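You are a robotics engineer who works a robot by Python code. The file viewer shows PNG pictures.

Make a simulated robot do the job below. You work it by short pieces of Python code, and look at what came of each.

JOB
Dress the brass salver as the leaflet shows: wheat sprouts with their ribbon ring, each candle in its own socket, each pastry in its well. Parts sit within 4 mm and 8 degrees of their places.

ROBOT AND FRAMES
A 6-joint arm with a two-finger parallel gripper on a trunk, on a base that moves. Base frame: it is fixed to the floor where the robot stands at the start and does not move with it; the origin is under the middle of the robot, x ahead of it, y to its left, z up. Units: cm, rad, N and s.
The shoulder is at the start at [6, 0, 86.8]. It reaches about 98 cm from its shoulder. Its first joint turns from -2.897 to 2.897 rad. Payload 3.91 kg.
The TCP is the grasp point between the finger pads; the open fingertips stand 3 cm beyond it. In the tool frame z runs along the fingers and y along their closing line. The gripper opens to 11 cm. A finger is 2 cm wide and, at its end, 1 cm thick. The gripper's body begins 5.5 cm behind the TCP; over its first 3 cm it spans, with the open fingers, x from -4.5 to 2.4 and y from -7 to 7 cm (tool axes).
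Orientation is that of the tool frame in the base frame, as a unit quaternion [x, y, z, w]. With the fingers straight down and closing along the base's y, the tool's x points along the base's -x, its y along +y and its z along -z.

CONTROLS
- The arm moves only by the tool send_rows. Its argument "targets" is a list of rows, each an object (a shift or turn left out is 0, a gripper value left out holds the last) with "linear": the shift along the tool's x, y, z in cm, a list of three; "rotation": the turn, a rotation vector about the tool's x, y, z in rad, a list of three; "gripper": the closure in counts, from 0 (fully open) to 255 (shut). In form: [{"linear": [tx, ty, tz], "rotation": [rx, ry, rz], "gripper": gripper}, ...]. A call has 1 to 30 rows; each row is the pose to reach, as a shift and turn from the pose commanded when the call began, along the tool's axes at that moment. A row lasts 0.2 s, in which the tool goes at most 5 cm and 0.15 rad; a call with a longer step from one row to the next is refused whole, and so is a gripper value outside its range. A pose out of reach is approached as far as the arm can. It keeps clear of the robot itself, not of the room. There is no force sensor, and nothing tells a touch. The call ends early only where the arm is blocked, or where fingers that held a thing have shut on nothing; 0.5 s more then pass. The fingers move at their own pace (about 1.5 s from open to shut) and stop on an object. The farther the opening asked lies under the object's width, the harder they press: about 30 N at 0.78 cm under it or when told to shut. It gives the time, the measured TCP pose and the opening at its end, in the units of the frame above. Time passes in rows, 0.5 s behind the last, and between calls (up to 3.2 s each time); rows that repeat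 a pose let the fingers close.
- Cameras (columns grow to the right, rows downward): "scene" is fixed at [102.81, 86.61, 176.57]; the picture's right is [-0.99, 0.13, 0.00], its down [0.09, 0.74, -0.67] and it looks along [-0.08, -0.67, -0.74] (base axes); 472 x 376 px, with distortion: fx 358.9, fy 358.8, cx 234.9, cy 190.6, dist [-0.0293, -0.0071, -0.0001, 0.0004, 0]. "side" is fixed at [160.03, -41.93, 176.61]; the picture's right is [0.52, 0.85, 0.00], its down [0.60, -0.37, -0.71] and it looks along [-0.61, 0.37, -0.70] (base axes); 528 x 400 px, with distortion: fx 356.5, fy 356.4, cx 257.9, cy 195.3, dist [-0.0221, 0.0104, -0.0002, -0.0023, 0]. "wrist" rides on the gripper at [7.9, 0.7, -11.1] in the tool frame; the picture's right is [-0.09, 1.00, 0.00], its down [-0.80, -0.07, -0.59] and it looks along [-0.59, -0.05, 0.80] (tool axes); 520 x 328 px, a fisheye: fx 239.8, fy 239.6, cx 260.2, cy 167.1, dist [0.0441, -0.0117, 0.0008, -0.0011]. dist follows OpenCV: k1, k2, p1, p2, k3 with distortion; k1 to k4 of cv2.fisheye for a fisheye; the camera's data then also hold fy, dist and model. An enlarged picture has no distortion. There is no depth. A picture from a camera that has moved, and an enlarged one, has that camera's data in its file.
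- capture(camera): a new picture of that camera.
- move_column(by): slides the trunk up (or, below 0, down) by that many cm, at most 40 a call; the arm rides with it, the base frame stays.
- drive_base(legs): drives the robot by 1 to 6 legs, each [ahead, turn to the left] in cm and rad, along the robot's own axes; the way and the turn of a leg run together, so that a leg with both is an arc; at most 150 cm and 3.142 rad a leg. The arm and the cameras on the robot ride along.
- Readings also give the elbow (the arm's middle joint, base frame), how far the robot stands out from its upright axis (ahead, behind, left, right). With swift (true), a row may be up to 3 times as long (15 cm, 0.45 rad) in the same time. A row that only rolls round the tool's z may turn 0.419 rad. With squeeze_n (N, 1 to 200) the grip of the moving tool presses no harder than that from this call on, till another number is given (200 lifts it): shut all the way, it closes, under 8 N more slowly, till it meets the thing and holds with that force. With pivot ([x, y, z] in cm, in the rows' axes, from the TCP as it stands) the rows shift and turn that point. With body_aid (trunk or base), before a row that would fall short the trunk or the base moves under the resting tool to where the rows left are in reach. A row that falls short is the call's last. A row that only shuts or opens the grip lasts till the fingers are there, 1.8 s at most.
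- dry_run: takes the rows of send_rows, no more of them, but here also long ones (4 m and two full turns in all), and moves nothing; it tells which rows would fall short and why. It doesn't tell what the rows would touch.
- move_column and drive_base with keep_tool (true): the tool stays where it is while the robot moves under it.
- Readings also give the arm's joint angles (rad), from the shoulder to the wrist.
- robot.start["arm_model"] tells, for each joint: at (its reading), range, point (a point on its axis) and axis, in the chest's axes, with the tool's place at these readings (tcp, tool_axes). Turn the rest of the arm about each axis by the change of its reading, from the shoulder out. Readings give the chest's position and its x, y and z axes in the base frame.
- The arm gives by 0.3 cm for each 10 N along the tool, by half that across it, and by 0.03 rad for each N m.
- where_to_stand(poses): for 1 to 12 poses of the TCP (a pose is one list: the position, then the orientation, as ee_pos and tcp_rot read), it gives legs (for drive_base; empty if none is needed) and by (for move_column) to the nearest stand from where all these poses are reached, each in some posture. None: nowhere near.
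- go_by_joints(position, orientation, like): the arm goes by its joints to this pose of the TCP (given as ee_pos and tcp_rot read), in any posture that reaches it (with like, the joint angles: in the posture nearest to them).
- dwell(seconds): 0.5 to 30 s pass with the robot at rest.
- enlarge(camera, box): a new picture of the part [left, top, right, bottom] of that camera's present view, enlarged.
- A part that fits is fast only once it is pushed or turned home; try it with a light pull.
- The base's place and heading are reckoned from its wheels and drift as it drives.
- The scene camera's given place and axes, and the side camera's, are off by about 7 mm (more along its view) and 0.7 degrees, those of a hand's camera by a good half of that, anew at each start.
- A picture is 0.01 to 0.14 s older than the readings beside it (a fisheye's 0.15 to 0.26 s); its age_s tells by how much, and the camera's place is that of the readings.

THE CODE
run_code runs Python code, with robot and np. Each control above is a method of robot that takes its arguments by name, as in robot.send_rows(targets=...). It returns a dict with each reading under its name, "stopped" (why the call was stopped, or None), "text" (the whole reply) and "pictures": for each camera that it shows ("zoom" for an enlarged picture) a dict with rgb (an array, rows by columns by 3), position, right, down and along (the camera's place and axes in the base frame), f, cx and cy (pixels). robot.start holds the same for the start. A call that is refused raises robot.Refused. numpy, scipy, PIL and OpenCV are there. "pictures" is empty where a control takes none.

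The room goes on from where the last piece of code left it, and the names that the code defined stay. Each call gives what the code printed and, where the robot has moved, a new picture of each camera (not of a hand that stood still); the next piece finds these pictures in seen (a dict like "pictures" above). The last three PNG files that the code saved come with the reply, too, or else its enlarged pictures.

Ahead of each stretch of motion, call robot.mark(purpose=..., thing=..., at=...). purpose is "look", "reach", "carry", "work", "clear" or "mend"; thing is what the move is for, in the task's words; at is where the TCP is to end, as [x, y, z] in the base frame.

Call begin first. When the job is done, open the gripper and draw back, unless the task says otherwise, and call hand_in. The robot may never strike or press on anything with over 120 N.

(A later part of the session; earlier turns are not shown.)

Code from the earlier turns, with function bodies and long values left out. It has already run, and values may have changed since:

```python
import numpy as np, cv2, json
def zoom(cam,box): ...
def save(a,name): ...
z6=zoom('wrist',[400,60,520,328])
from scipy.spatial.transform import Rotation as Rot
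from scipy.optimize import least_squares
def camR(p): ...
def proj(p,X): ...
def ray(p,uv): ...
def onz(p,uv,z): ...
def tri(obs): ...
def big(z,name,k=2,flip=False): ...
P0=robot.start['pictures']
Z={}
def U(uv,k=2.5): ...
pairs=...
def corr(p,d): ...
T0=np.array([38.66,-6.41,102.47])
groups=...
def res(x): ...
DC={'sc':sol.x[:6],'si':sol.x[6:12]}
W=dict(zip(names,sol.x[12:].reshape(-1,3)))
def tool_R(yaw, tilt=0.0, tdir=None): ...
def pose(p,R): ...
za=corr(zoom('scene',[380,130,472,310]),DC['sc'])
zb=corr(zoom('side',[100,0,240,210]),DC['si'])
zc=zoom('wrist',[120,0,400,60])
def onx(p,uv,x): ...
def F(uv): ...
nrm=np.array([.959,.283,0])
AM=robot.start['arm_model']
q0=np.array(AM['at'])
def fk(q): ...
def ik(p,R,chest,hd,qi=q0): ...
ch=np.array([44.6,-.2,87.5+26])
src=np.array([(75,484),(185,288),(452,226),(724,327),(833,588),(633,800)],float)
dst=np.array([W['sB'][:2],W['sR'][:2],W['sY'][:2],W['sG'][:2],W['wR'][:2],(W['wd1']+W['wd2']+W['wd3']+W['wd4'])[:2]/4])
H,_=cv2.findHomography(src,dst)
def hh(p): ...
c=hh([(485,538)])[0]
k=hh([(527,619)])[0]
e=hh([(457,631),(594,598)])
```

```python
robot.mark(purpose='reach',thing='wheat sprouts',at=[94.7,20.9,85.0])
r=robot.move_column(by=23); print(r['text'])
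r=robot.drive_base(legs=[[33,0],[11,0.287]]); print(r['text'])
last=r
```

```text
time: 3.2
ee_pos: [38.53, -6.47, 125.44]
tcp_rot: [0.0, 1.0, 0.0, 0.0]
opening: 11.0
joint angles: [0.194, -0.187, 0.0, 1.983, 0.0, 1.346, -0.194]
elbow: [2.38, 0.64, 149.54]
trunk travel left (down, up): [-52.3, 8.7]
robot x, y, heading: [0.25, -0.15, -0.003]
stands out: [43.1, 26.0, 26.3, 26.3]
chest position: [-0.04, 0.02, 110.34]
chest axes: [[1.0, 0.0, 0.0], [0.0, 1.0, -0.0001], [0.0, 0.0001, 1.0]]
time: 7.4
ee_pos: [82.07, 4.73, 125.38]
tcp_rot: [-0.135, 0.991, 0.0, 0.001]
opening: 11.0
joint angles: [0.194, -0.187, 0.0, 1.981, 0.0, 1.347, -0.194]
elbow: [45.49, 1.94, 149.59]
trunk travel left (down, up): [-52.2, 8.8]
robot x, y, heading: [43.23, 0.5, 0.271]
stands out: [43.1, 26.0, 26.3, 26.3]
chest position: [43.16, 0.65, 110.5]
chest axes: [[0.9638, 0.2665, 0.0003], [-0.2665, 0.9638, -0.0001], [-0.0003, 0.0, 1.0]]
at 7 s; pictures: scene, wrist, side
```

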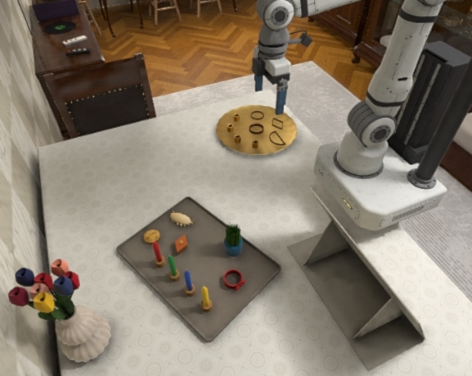

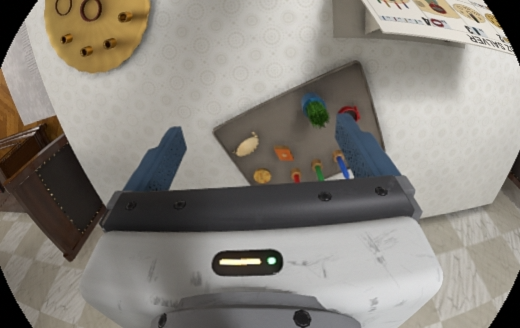

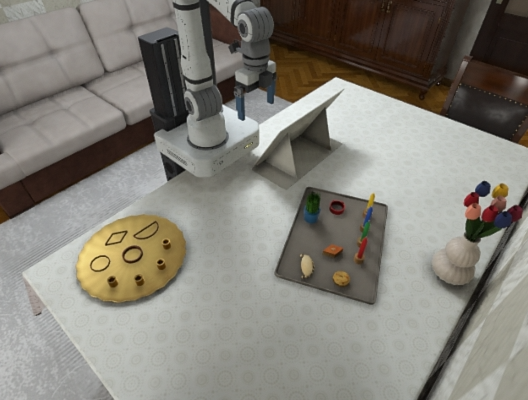

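```python
POSES={}
def rec(name,r):
    w=robot.capture(camera='wrist')['pictures']['wrist']
    POSES[name]=dict(p=np.array(r['ee_pos'],float),R=Rot.from_quat(r['tcp_rot']),q=np.array(r['joint angles']),open=r['opening'],w=w,chest=np.array(r['chest position']))
    P=POSES[name]; print(name,P['p'],'cam in tool',P['R'].inv().apply(w['position']-P['p']),P['R'].inv().apply(camR(w)).round(4).tolist())
rec('p1',last)
print(last['tcp_rot'],last['ee_pos'],last['joint angles'])
def zat(cam,X,half,ref=None):
    p=ref if ref is not None else (P0[cam] if cam!='wrist' else robot.capture(camera='wrist')['pictures']['wrist'])
    if cam!='wrist': p=corr(p,DC[cam[:2]])
    u,v=proj(p,X)[0]; h,w=p['rgb'].shape[:2]; hv=half*(h/w if cam!='wrist' else 1)
    u=np.clip(u,half,w-half); v=np.clip(v,hv,h-hv)
    return zoom(cam,[round(u-half),round(v-hv),round(u+half),round(v+hv)])
Z['w_p1_sal']=zoom('wrist',[52,0,138,58]); big(Z['w_p1_sal'],'a.png',2)
Z['w_p1_t1']=zoom('wrist',[228,120,305,188]); big(Z['w_p1_t1'],'b.png',2)
Z['w_p1_t2']=zoom('wrist',[292,85,368,140]); big(Z['w_p1_t2'],'c.png',2)
```

```text
p1 [ 82.07   4.73 125.38] cam in tool [  7.749   0.753 -11.106] [[-0.0891, 0.996, 0.0002], [-0.8018, -0.0715, -0.5933], [-0.591, -0.053, 0.8049]]
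[-0.135, 0.991, 0.0, 0.001] [82.07, 4.73, 125.38] [0.194, -0.187, 0.0, 1.981, 0.0, 1.347, -0.194]
at 7 s; pictures: a.png, b.png, c.png
```

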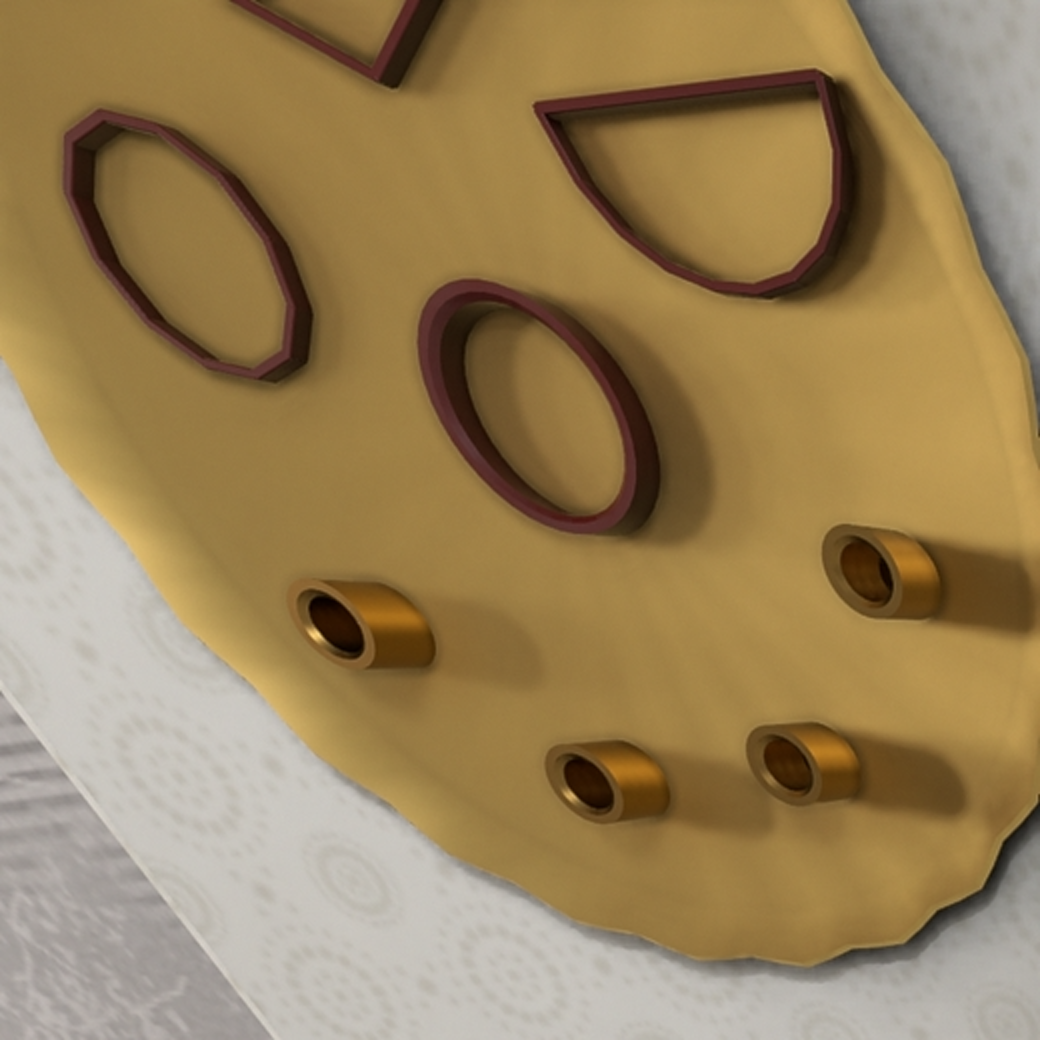

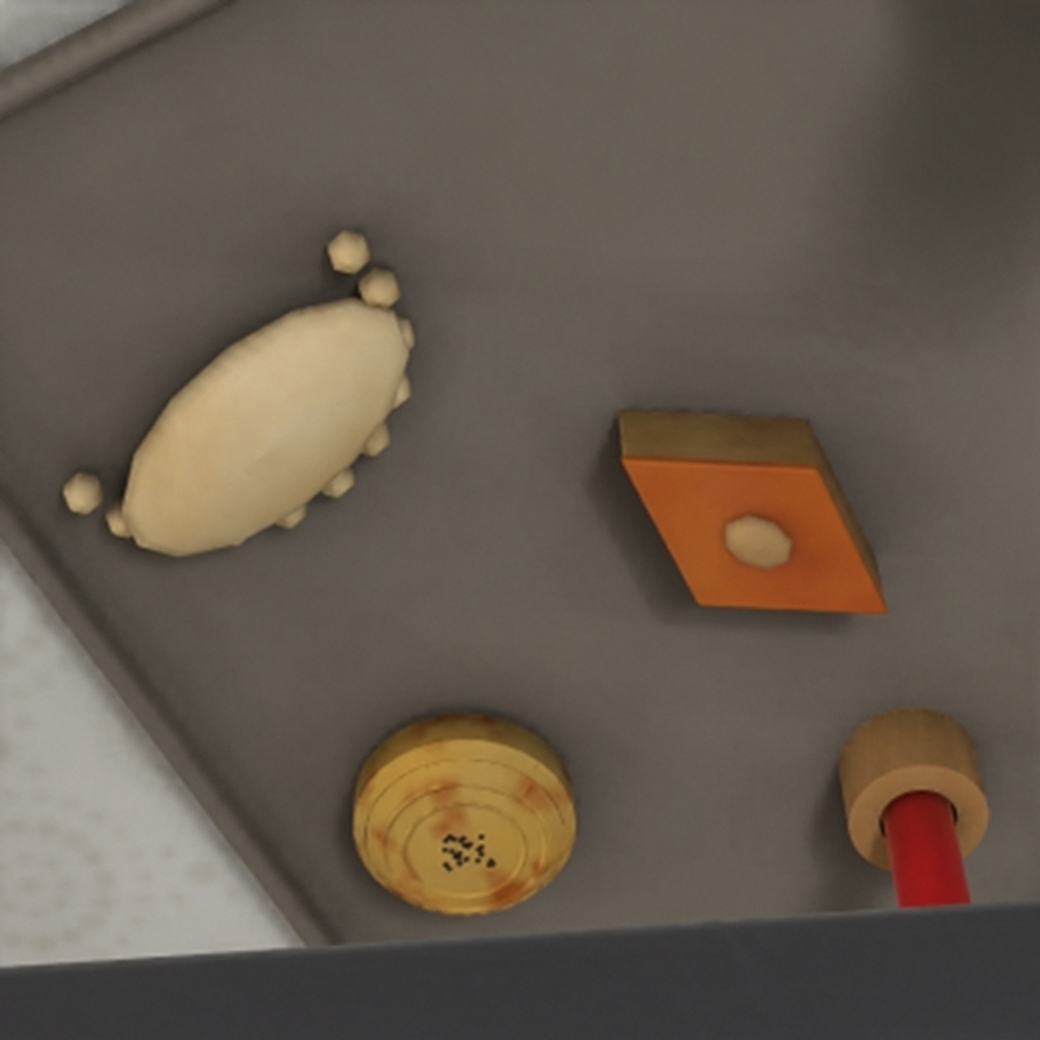

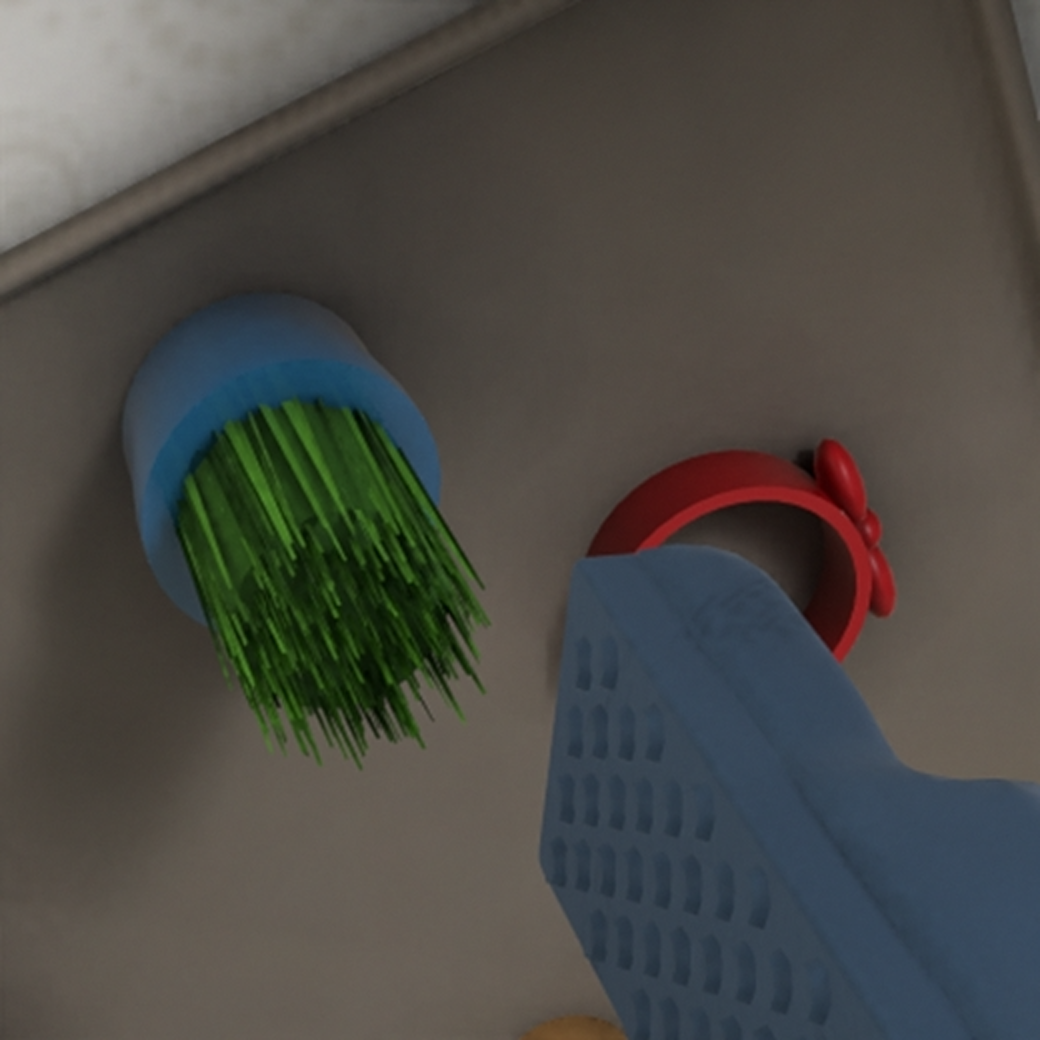

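```python
Z['sc_p1']=zat('scene',POSES['p1']['p']+[0,0,3],48); big(Z['sc_p1'],'a.png',2.5)
Z['si_p1']=zat('side',POSES['p1']['p']+[0,0,3],48); big(Z['si_p1'],'b.png',2.5)
Z['w_p1_f']=zoom('wrist',[160,100,360,160]); big(Z['w_p1_f'],'c.png',2)
```

```text
at 7 s; pictures: a.png, b.png, c.png
```

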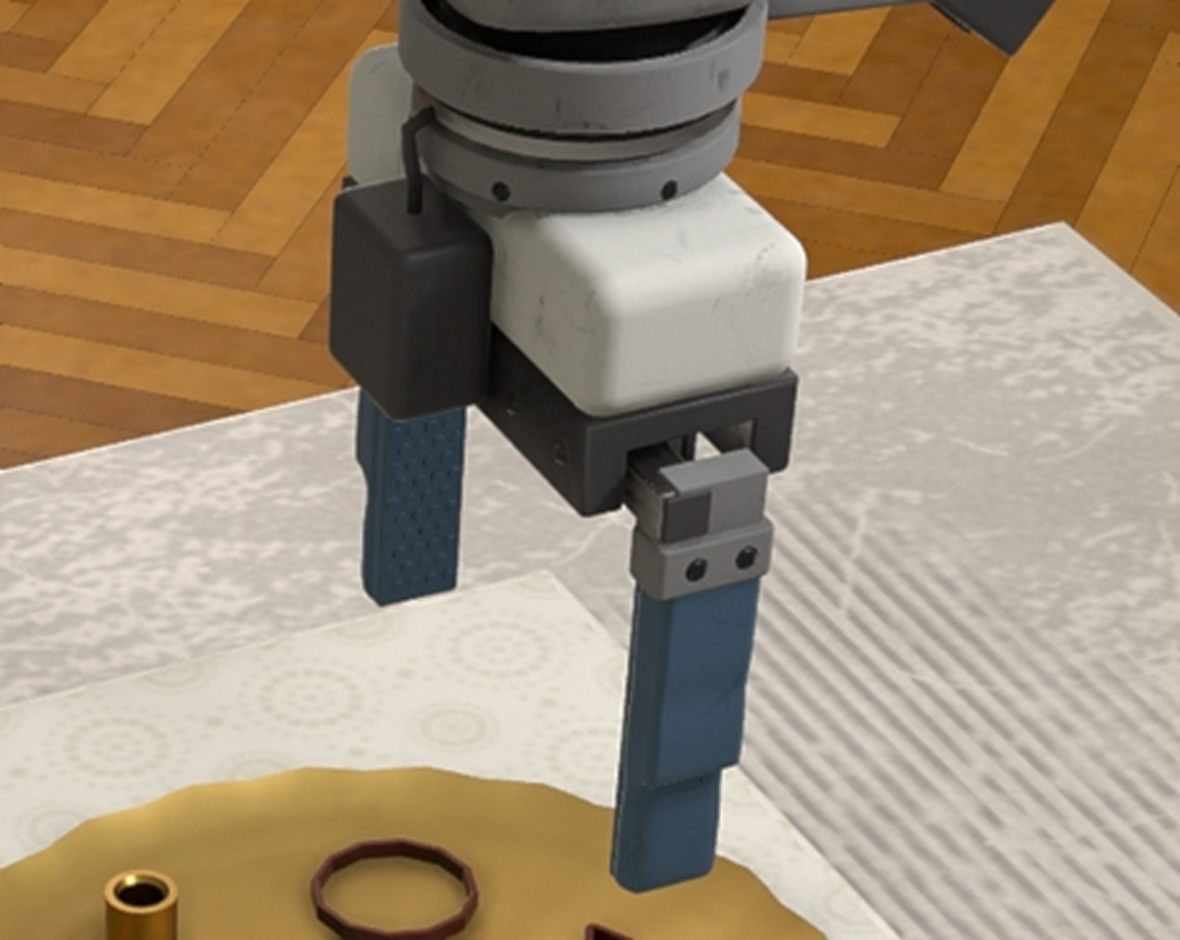

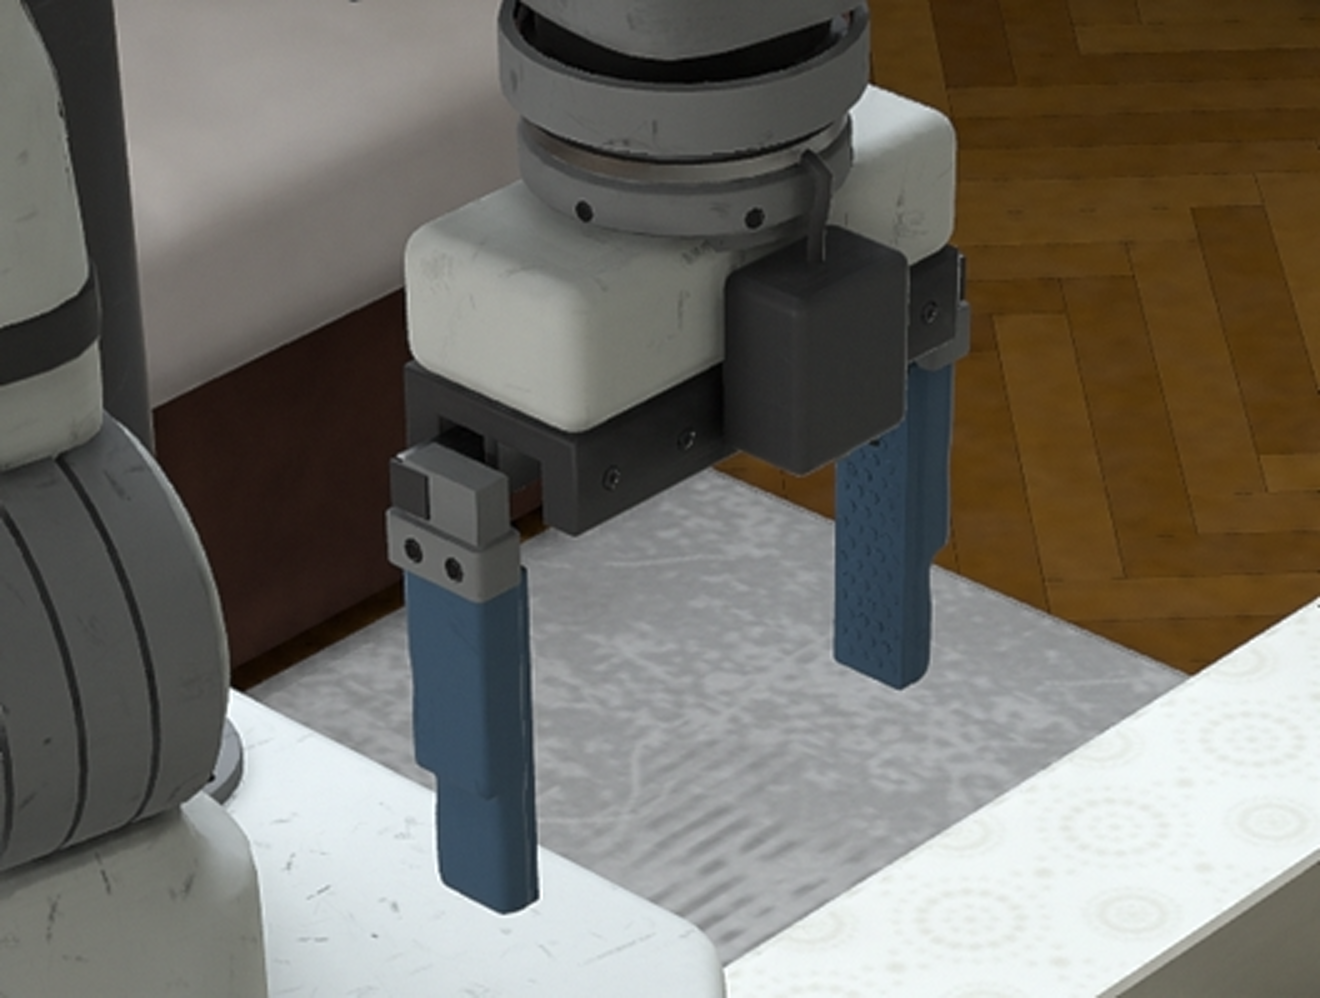

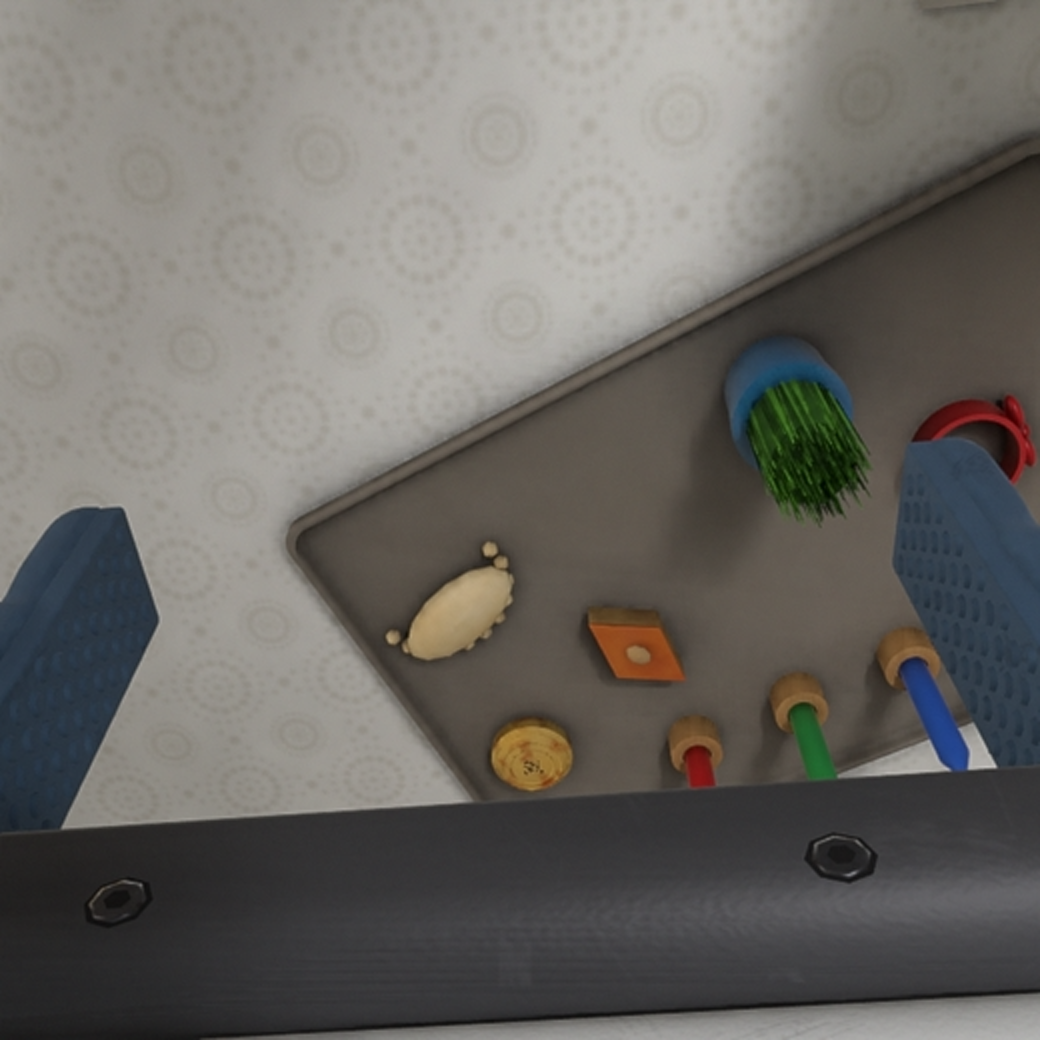

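```python
print(Z['sc_p1']['position'],Z['sc_p1']['along'])
w0=P0['wrist']; Rt0=Rot.from_quat([0,1,0,0]).as_matrix()
def orth(M):
    u,_,v=np.linalg.svd(M); return u@v
MR=Rt0.T@orth(camR(w0).T)   # camera axes (columns) in tool
MP=np.array([7.9,0.7,-11.1])
def toolpose(w):
    R=orth(camR(w).T)@MR.T; return np.array(w['position'])-R@MP,R
POSES['p0']=dict(p=T0,R=Rot.from_quat([0,1,0,0]),open=11.,w=w0)
for k in POSES: print(k,toolpose(POSES[k]['w'])[0],POSES[k]['p'])
OBS=[]   # (zoom key, pose name, point name, uv, sigma)
for n,(a,u,b,v) in pairs.items():
    if n.startswith('scr'): OBS+=[(a,'p0','T'+n,U(u),.7),(b,'p0','T'+n,U(v),.7)]
    else: OBS+=[(a,None,n,U(u),.7),(b,None,n,U(v),.7)]
def add(zk,ps,d,k=None,s=.7):
    if k is None: k=2 if zk[0]=='w' else 2.5
    for n,uv in d.items(): OBS.append((zk,ps,n,U(uv,k),s))
TP={'Tmf':([-1,-5.5,3],-1,.04),'Tmr':([1,-5.5,3],-1,.04),'Tpf':([-1,5.5,3],1,.04),'Tpr':([1,5.5,3],1,.04),
'Tscr1':([-2.4,4.6,-6.4],0,.5),'Tscr2':([-2.4,2.5,-6.4],0,.5),'Tscr3':([-2.4,-2.5,-6.4],0,.5),'Tscr4':([-2.4,-4.6,-6.4],0,.5),
'Tscr2r':([2.4,2.5,-6.4],0,.5),'Tscr3r':([2.4,-2.5,-6.4],0,.5),
'Tcpf':([-.6,7,-5],1,.5),'Tcpr':([.6,7,-5],1,.5),'Tcmf':([-.6,-7,-5],-1,.5),'Tcmr':([.6,-7,-5],-1,.5)}
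SYM=[('Tscr1','Tscr4',[1,-1,1]),('Tscr2','Tscr3',[1,-1,1]),('Tscr2','Tscr2r',[-1,1,1]),('Tscr3','Tscr3r',[-1,1,1]),('Tcpf','Tcpr',[-1,1,1]),('Tcpf','Tcmf',[1,-1,1]),('Tcmf','Tcmr',[-1,1,1]),('Tmf','Tmr',[-1,1,1]),('Tpf','Tpr',[-1,1,1]),('Tmf','Tpf',[1,-1,1])]
add('sc_g0','p0',{'Tmf':(277,542),'Tmr':(352,537),'Tpf':(469,831),'Tcpf':(624,589),'Tcpr':(672,585)})
add('si_g0','p0',{'Tpf':(862,541),'Tmf':(470,663),'Tscr3':(534,337),'Tscr4':(457,359)})
add('sc_p1','p1',{'Tmf':(382,604),'Tmr':(456,588),'Tpf':(612,873),'Tscr1':(560,453),'Tscr2':(512,404),'Tcpf':(696,569),'Tcpr':(746,557)})
add('si_p1','p1',{'Tpr':(835,661),'Tpf':(901,688),'Tmf':(538,899),'Tscr1':(931,313),'Tscr3':(686,438),'Tscr4':(612,478),'Tcmr':(413,549),'Tcmf':(454,569)})
add('w_p1_f','p1',{'Tmr':(122,508),'Tmf':(158,620),'Tpr':(908,444),'Tpf':(893,566),'Tscr3r':(118,902),'Tscr2r':(841,857)})
add('w_p1_sal','p1',{'sG':(331,624),'sY':(584,783),'sR':(783,765),'sB':(860,571),'wd4':(377,71),'wD1':(542,107),'wD2':(820,76)},s=1)
add('w_p1_t1','p1',{'sh1':(82,493),'sh2':(348,251),'d1':(623,459),'d2':(699,603),'d3':(887,613),'d4':(815,468),'rnd':(466,853)},s=1)
CAL=dict(sc=DC['sc'].copy(),si=DC['si'].copy(),w=np.zeros(6)); PC={}; TW={k:np.array(v[0],float) for k,v in TP.items()}
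def tp(ps,pc=None):
    p,R=toolpose(POSES[ps]['w']); d=(PC if pc is None else pc).get(ps,np.zeros(6))
    return p+d[:3],Rot.from_rotvec(d[3:]).as_matrix()@R
def wcam(z,p,R,dw):
    q=dict(z); M=R@Rot.from_rotvec(dw[3:]).as_matrix()@MR
    q['position']=p+R@(MP+dw[:3]); q['right'],q['down'],q['along']=M.T; return q
def cam(zk,ps=None):
    if zk[0]=='w':
        return wcam(Z[zk],*(tp(ps) if ps else toolpose(Z[zk])),CAL['w'])
    return corr(Z[zk],CAL[zk[:2]])
def bundle(verbose=True):
    wn=sorted({o[2] for o in OBS if o[2][0]!='T'}); tn=list(TP); pn=sorted({o[1] for o in OBS if o[1]})
    x0=np.r_[CAL['sc'],CAL['si'],CAL['w'],np.ravel([W[n] for n in wn]),np.ravel([TW[n] for n in tn]),np.ravel([PC.get(n,np.zeros(6)) for n in pn])]
    G={}
    for o in OBS: G.setdefault((o[0],o[1]),[]).append(o)
    def unpack(x):
        i=18; Wd=dict(zip(wn,x[i:i+3*len(wn)].reshape(-1,3))); i+=3*len(wn)
        Td=dict(zip(tn,x[i:i+3*len(tn)].reshape(-1,3))); i+=3*len(tn)
        return dict(sc=x[:6],si=x[6:12],w=x[12:18]),Wd,Td,dict(zip(pn,x[i:].reshape(-1,6)))
    def f(x):
        c,Wd,Td,Pd=unpack(x); r=[]; T={n:tp(n,Pd) for n in pn}
        for (zk,ps),os_ in G.items():
            C=wcam(Z[zk],*T[ps],c['w']) if zk[0]=='w' else corr(Z[zk],c[zk[:2]])
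            X=[(T[ps][0]+T[ps][1]@(Td[o[2]]+[0,TP[o[2]][1]*(POSES[ps]['open']-11)/2,0])) if o[2][0]=='T' else Wd[o[2]] for o in os_]
            r.append(((proj(C,X)-np.array([o[3] for o in os_]))/np.array([o[4] for o in os_])[:,None]).ravel())
        for g in groups:
            zz=np.array([Wd[n][2] for n in g]); r.append((zz-zz.mean())/.02)
        r.append([(Wd['Lb1'][2]-Wd['t1'][2]-.15)/.1])
        for k in ('sc','si'): r+=[c[k][:3]/1.2,c[k][3:]/.015]
        r+=[c['w'][:3]/.4,c['w'][3:]/.007]
        for n in tn: r.append((Td[n]-TP[n][0])/TP[n][2])
        for a,b,s in SYM: r.append((Td[a]*s-Td[b])/.01)
        for n in pn: r.append(Pd[n]/([1,1,.06,.002,.002,.02] if n=='p0' else [.06,.06,.06,.002,.002,.002]))
        return np.concatenate(r)
    s=least_squares(f,x0,method='lm'); c,Wd,Td,Pd=unpack(s.x)
    CAL.update(c); W.update(Wd); TW.update(Td); PC.update(Pd); DC.update(sc=c['sc'],si=c['si'])
    print('cost',s.cost,len(s.fun)-len(x0))
    i=0
    for key,os_ in G.items():
        for o in os_:
            if np.abs(s.fun[i:i+2]).max()>2: print('  big',o[0],o[2],s.fun[i:i+2])
            i+=2
    if verbose:
        for k in c: print(k,c[k][:3],c[k][3:]*1000)
        for k in Pd: print(k,Pd[k][:3],Pd[k][3:]*1000)
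bundle()
for k in TW: print(k,TW[k])
for k in W: print(k,W[k])
```

```text
[102.81  86.61 176.57] [-0.084 -0.666 -0.741]
p1 [ 82.196   4.825 125.382] [ 82.07   4.73 125.38]
p0 [ 38.61  -6.41 102.53] [ 38.66  -6.41 102.47]
cost 35.996717605632725 190
sc [-1.263 -2.057 -1.085] [-14.566  -2.95   -7.976]
si [-1.501  0.864 -0.68 ] [-5.058  2.897  0.637]
w [-0.022  0.111 -0.852] [ 1.617 -1.653 -3.907]
p0 [-0.154  0.1    0.013] [ 0.767  0.595 -1.424]
p1 [ 0.007  0.003 -0.008] [-0.416  0.37   0.008]
Tmf [-0.952 -5.533  2.998]
Tmr [ 0.95  -5.53   2.998]
Tpf [-0.953  5.536  3.   ]
Tpr [0.956 5.534 3.003]
Tscr1 [-2.36   4.546 -6.341]
Tscr2 [-2.334  2.477 -6.316]
Tscr3 [-2.331 -2.478 -6.319]
Tscr4 [-2.36  -4.546 -6.34 ]
Tscr2r [ 2.334  2.477 -6.316]
Tscr3r [ 2.329 -2.477 -6.32 ]
Tcpf [-0.55   7.026 -4.79 ]
Tcpr [ 0.548  7.025 -4.789]
Tcmf [-0.55  -7.028 -4.79 ]
Tcmr [ 0.551 -7.029 -4.79 ]
sG [ 83.449 -48.547  81.082]
sY [ 87.19  -41.277  81.084]
sR [ 85.111 -33.398  81.083]
sB [ 78.262 -28.942  81.082]
cen [ 75.806 -40.06   79.559]
wR [ 73.609 -50.224  79.033]
wd1 [ 66.754 -46.711  79.033]
wd2 [ 63.226 -43.351  79.033]
wd3 [ 64.648 -38.602  79.03 ]
wd4 [ 68.185 -42.036  79.03 ]
wD1 [ 68.045 -37.256  79.029]
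wD2 [ 65.719 -28.357  79.034]
cR [117.013  22.602  91.035]
cG [112.656  27.983  91.042]
cB [108.289  33.357  91.035]
cY [103.955  38.711  91.021]
d1 [108.851  13.867  80.624]
d2 [112.114  16.326  80.628]
d3 [111.611  20.407  80.63 ]
d4 [108.325  17.967  80.627]
d3b [111.655  20.323  78.576]
sh1 [112.757   2.764  79.228]
sh2 [105.856   7.479  79.181]
ring [95.449 31.549 80.491]
pot [93.911 20.623 83.225]
rnd [119.825  12.62   80.77 ]
L1 [ 72.547  20.569 104.252]
L2 [ 60.832  60.299 104.25 ]
Lb1 [76.528 21.662 78.32 ]
Lb2 [64.829 61.402 78.322]
Lb3 [73.003 29.286 78.392]
Lb4 [66.04  53.172 78.441]
t1 [ 66.296 -67.007  78.127]
t2 [ 69.146 -61.852  78.123]
t3 [ 74.33  -64.646  78.122]
t4 [ 64.033 -58.968  78.12 ]
scr1 [ 41.086  -1.827 108.918]
scr2 [ 41.073  -3.912 108.874]
at 7 s; pictures: none, as the robot has not moved
```

```python
p_,R_=toolpose(POSES['p1']['w'])
yaw0=np.arctan2(-R_[1,0],-R_[0,0]); print(yaw0,R_)
CMD=dict(p=p_.copy(),R=tool_R(yaw0),g=0)
def cnt(o): return int(round(np.clip(255*(1-o/11),0,255)))
def path(wps,blend=6.):
    # polyline with rounded corners -> dense points
    wps=[np.array(w,float) for w in wps]; out=[wps[0]]
    for i in range(1,len(wps)-1):
        a,b,c=wps[i-1:i+2]; la,lc=np.linalg.norm(a-b),np.linalg.norm(c-b)
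        bl=blend[i-1] if np.ndim(blend) else blend
        s=b+(a-b)/la*min(bl,la*(.95 if i==1 else .5)); e=b+(c-b)/lc*min(bl,lc*(.95 if i==len(wps)-2 else .5))
        out+=[(1-t)**2*s+2*t*(1-t)*b+t*t*e for t in np.linspace(0,1,15)]
    out.append(wps[-1]); return np.array(out)
def plan(wps,R1=None,v=4.2,acc=1.1,blend=6.,rspan=(0,1),nmin=2,vend=None):
    P=path([CMD['p']]+list(wps),blend); s=np.r_[0,np.cumsum(np.linalg.norm(np.diff(P,axis=0),axis=1))]; L=max(s[-1],1e-6)
    R0=CMD['R']; R1=R0 if R1 is None else R1; rv=(R0.inv()*R1).as_rotvec()
    ss=np.linspace(0,L,801); sm=(ss[1:]+ss[:-1])/2
    vv=np.minimum(v,np.minimum(np.sqrt(2*acc*sm),np.sqrt(2*(vend or acc)*(L-sm))))
    tt=np.r_[0,np.cumsum(np.diff(ss)/vv)]; n=max(nmin,int(np.ceil(tt[-1])))
    while True:
        si=np.interp(np.arange(1,n+1)/n*tt[-1],tt,ss)
        f=np.clip((si/L-rspan[0])/(rspan[1]-rspan[0]),0,1); f=.5*f+.5*(3*f**2-2*f**3)
        if np.max(np.diff(np.r_[0,f]))*np.linalg.norm(rv)<.145: break
        n+=1
    return [(np.array([np.interp(a,s,P[:,k]) for k in range(3)]),R0*Rot.from_rotvec(rv*b)) for a,b in zip(si,f)]
def send(poses,g=None,gfrom=0,**kw):
    global last
    for i0 in range(0,len(poses),30):
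        rows=[]
        for j,(p,R) in enumerate(poses[i0:i0+30]):
            row=dict(linear=[float(a) for a in CMD['R'].inv().apply(p-CMD['p'])],rotation=[float(a) for a in (CMD['R'].inv()*R).as_rotvec()])
            if g is not None and i0+j>=gfrom: row['gripper']=int(g)
            rows.append(row)
        last=robot.send_rows(targets=rows,**kw); CMD['p'],CMD['R']=p.copy(),R
        if last['stopped']: print('STOPPED',last['text']); break
    if g is not None: CMD['g']=g
    return status()
def status():
    w=last['pictures'].get('wrist') or robot.capture(camera='wrist')['pictures']['wrist']; p,R=toolpose(w)
    print('t',last['time'],'cmd',CMD['p'],'cam-cmd',p-CMD['p'],'read-cmd',np.array(last['ee_pos'])-CMD['p'],'rot mrad',1000*(Rot.from_matrix(R)*CMD['R'].inv()).as_rotvec(),'open',last['opening'],'chest z',last['chest position'][2],'q',last['joint angles'])
    return last
def go(wps,R1=None,g=None,gfrom=0,kw={},**k): return send(plan(wps,R1,**k),g,gfrom,**kw)
robot.mark(purpose='reach',thing='wheat sprouts',at=[93.9,20.6,85.2])
go([[93.9,20.6,103],[93.9,20.6,96.5]],g=cnt(9),blend=6)
print(last['text'])
rec('p2',last)
def shots(ps,dz=0,half=44):
    p=toolpose(POSES[ps]['w'])[0]+[0,0,dz]
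    Z['sc_'+ps]=zat('scene',p,half-4); big(Z['sc_'+ps],'a.png',2.5)
    Z['si_'+ps]=zat('side',p,half); big(Z['si_'+ps],'b.png',2.5)
shots('p2',0)
Z['w_p2']=zoom('wrist',[160,0,360,200]); big(Z['w_p2'],'c.png',2)
```

```text
0.27114469186006884 [[-0.963 -0.268  0.002]
 [-0.268  0.963  0.   ]
 [-0.002 -0.    -1.   ]]
t 10.2 cmd [93.9 20.6 96.5] cam-cmd [-0.186 -0.05  -0.055] read-cmd [-0.12 -0.14  0.04] rot mrad [-1.303  0.391  0.445] open 9.01 chest z 110.55 q [-0.117, 0.501, 0.0, 1.976, 0.0, 0.667, 0.117]
time: 10.2
ee_pos: [93.78, 20.46, 96.54]
tcp_rot: [-0.135, 0.991, 0.0, 0.0]
opening: 9.01
joint angles: [-0.117, 0.501, 0.0, 1.976, 0.0, 0.667, 0.117]
elbow: [69.52, 10.53, 143.14]
joints allow a turn about the tool's z of: [2.793, -3.142]
trunk travel left (down, up): [-52.2, 8.8]
robot x, y, heading: [43.23, 0.5, 0.271]
stands out: [59.1, 26.0, 26.3, 26.3]
chest position: [43.2, 0.64, 110.55]
chest axes: [[0.9638, 0.2666, -0.0004], [-0.2666, 0.9638, 0.0], [0.0003, 0.0001, 1.0]]
p2 [93.78 20.46 96.54] cam in tool [  7.932   0.811 -11.01 ] [[-0.0886, 0.9961, 0.0016], [-0.802, -0.0704, -0.5932], [-0.5907, -0.0539, 0.805]]
at 10 s; pictures: scene, wrist, side, a.png, b.png, c.png
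```

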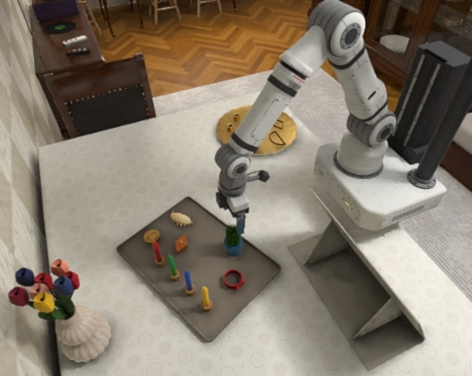

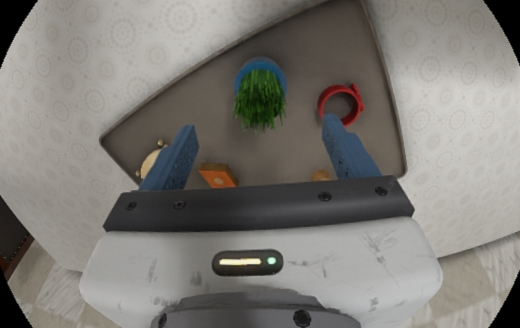

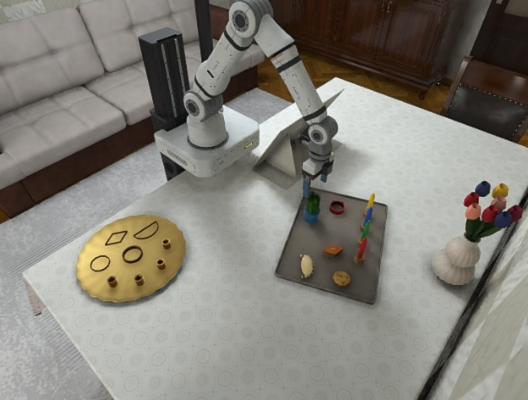

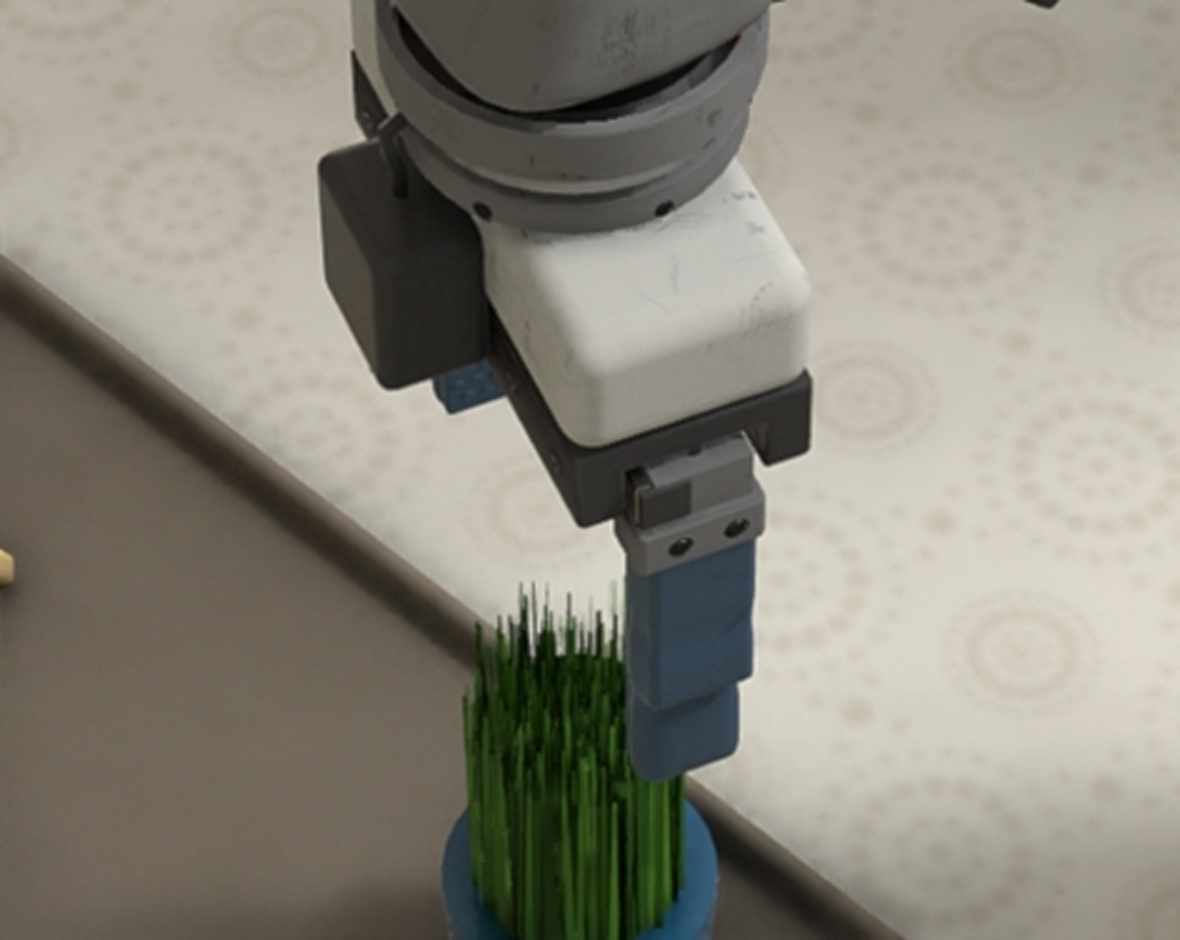

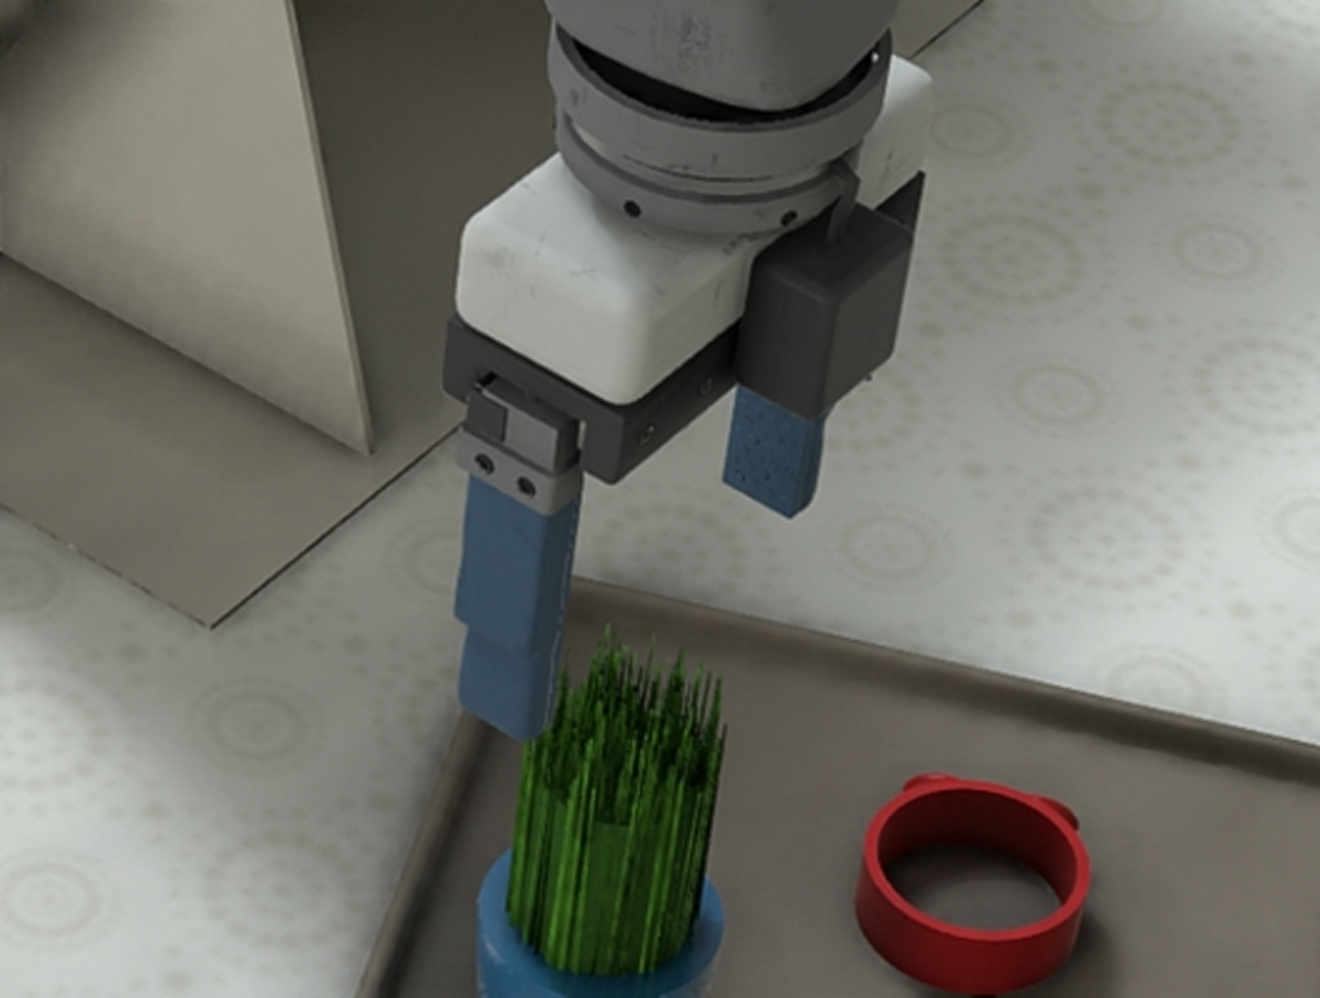

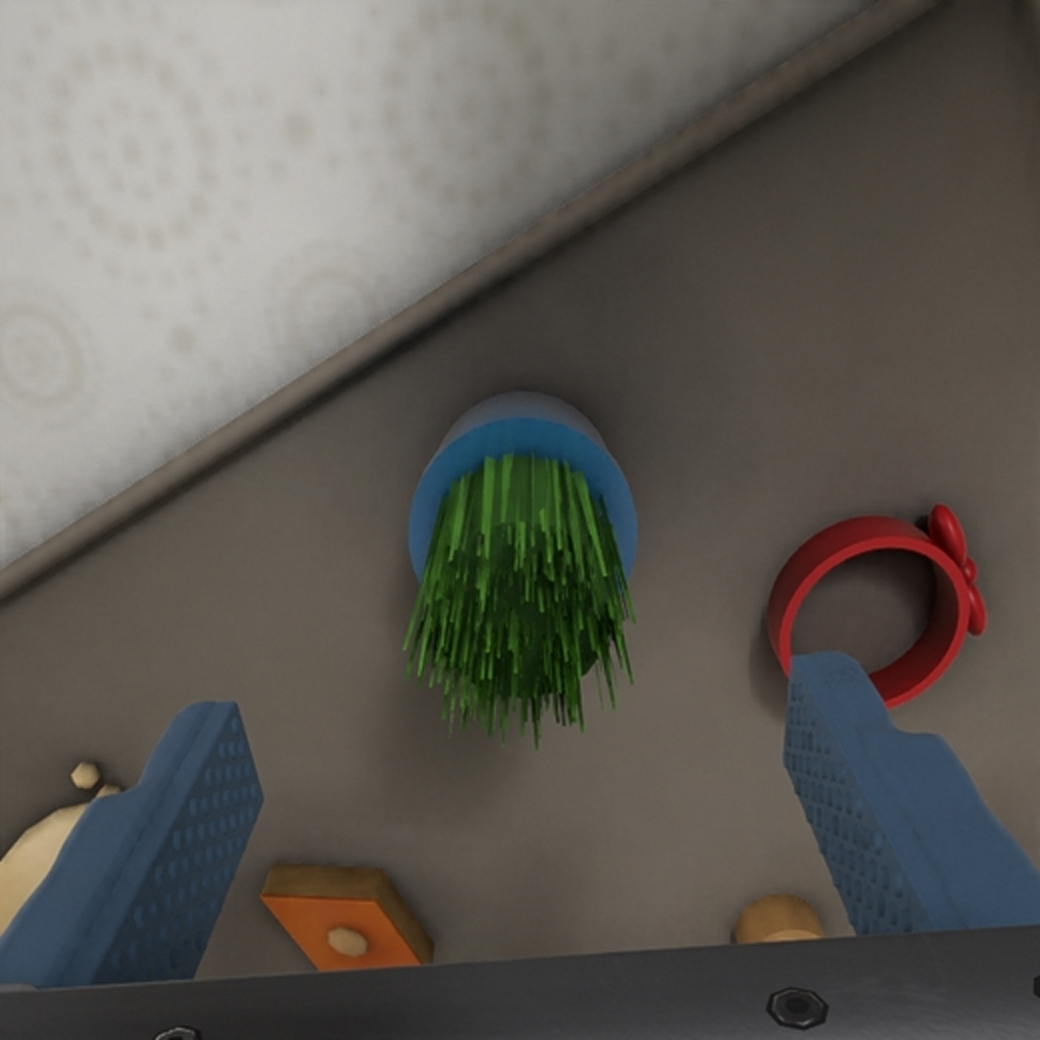

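```python
add('sc_p2','p2',{'Tmf':(449,412),'Tscr1':(556,460),'Tscr2':(510,379),'Tcpf':(681,546),'Tcpr':(736,527)})
add('si_p2','p2',{'Tpr':(724,481),'Tpf':(790,518),'Tscr3':(705,386),'Tscr4':(646,433),'Tcmr':(485,463),'Tcmf':(526,486)})
add('w_p2','p2',{'Tmr':(236,703),'Tmf':(263,798),'Tpr':(792,657),'Tpf':(784,760),'Tscr2r':(797,1007),'sh2':(85,775),'d1':(263,896),'d4':(376,901)})
def tp(ps,pc=None):
    p,R=toolpose(POSES[ps]['w']); p=(p+POSES[ps]['p'])/2; d=(PC if pc is None else pc).get(ps,np.zeros(6))
    return p+d[:3],Rot.from_rotvec(d[3:]).as_matrix()@R
bundle()
for k in ['Tmf','Tscr1','Tcpf']: print(k,TW[k])
for k in ['pot','ring','cen','sG','sB','cY','rnd','d3b','t1']: print(k,W[k])
def circ(c,r,n=90):
    a=np.linspace(0,2*np.pi,n); return np.array(c,float)+r*np.c_[np.cos(a),np.sin(a),0*a]
def over(C,curves,k=2.5,name=None,dots=False):
    im=cv2.resize(np.ascontiguousarray(C['rgb']),None,fx=k,fy=k,interpolation=cv2.INTER_CUBIC)
    cols=[(255,255,0),(0,255,255),(255,0,255),(255,255,255),(0,255,0)]
    for i,X in enumerate(curves):
        uv=(((proj(C,X)+.5)*k-.5)*16).round().astype(np.int32)
        if len(uv)==1 or dots:
            for u in uv: cv2.circle(im,tuple(int(a) for a in u),20,cols[i%5],-1,cv2.LINE_AA,4)
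        else: cv2.polylines(im,[uv],False,cols[i%5],1,cv2.LINE_AA,4)
    if name: save(im,name)
    return im
def fitcirc(views,x0,fixz=None,fixr=None):
    def f(x):
        z=x[2] if fixz is None else fixz; r=x[3] if fixr is None else fixr
        return np.concatenate([np.linalg.norm(onz(C,uv,z)[:,:2]-x[:2],axis=1)-r for C,uv in views]+[[(x[2]-z),(x[3]-r)]])
    s=least_squares(f,x0); return s.x,np.abs(s.fun).max()
v=[(cam('w_p2','p2'),U([(409,530),(420,478),(460,435),(521,418),(580,432),(622,474),(637,525),(631,562),(415,570)],2)),
   (cam('sc_t2'),U([(452,268),(686,265),(570,365),(480,331),(655,333),(470,216),(663,209)])),
   (cam('si_t2'),U([(116,370),(356,375),(240,458),(140,313),(341,337)]))]
print('pot top',fitcirc(v,[94,20.6,83,3]))
v=[(cam('w_p2','p2'),U([(521,392),(470,409),(575,409)],2)),(cam('w_p1_t2','p1'),U([(123,420),(150,347),(255,292),(330,313)],2)),
   (cam('sc_t2'),U([(570,457),(480,415),(660,416),(520,447),(620,446)])),
   (cam('si_t2'),U([(220,575),(125,530),(312,538),(170,564),(270,567)]))]
print('pot bottom',fitcirc(v,[94,20.6,78.4,2.7]))
c=W['pot']
cur=[circ([c[0],c[1],z],2.2) for z in (83.2,88,89,90,91)]
over(cam('si_t2'),cur,name='a.png'); over(cam('sc_t2'),cur,name='b.png');
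```

```text
cost 46.73774353140547 228
sc [-1.25  -1.797 -0.951] [-14.586  -1.692  -7.352]
si [-1.198  0.718 -0.609] [-5.144  4.176  1.302]
w [ 0.01   0.123 -0.897] [ 2.229 -2.278 -3.507]
p0 [-0.415 -0.002 -0.001] [ 1.137  1.013 -1.876]
p1 [ 0.01   0.023 -0.023] [-0.084  2.724  0.947]
p2 [-0.002 -0.021  0.028] [-1.286 -2.276 -0.751]
Tmf [-0.946 -5.548  2.999]
Tscr1 [-2.342  4.561 -6.357]
Tcpf [-0.547  7.082 -4.812]
pot [93.82  20.649 83.039]
ring [95.353 31.614 80.293]
cen [ 75.681 -40.266  79.382]
sG [ 83.358 -48.78   80.902]
sB [ 78.139 -29.107  80.903]
cY [103.898  38.808  90.844]
rnd [119.829  12.635  80.543]
d3b [111.622  20.359  78.352]
t1 [ 66.149 -67.319  77.954]
pot top (array([93.834, 20.609, 83.12 ,  2.912]), np.float64(0.1073628096706516))
pot bottom (array([93.81 , 20.615, 78.485,  2.637]), np.float64(0.09858505133939488))
at 10 s; pictures: a.png, b.png
```

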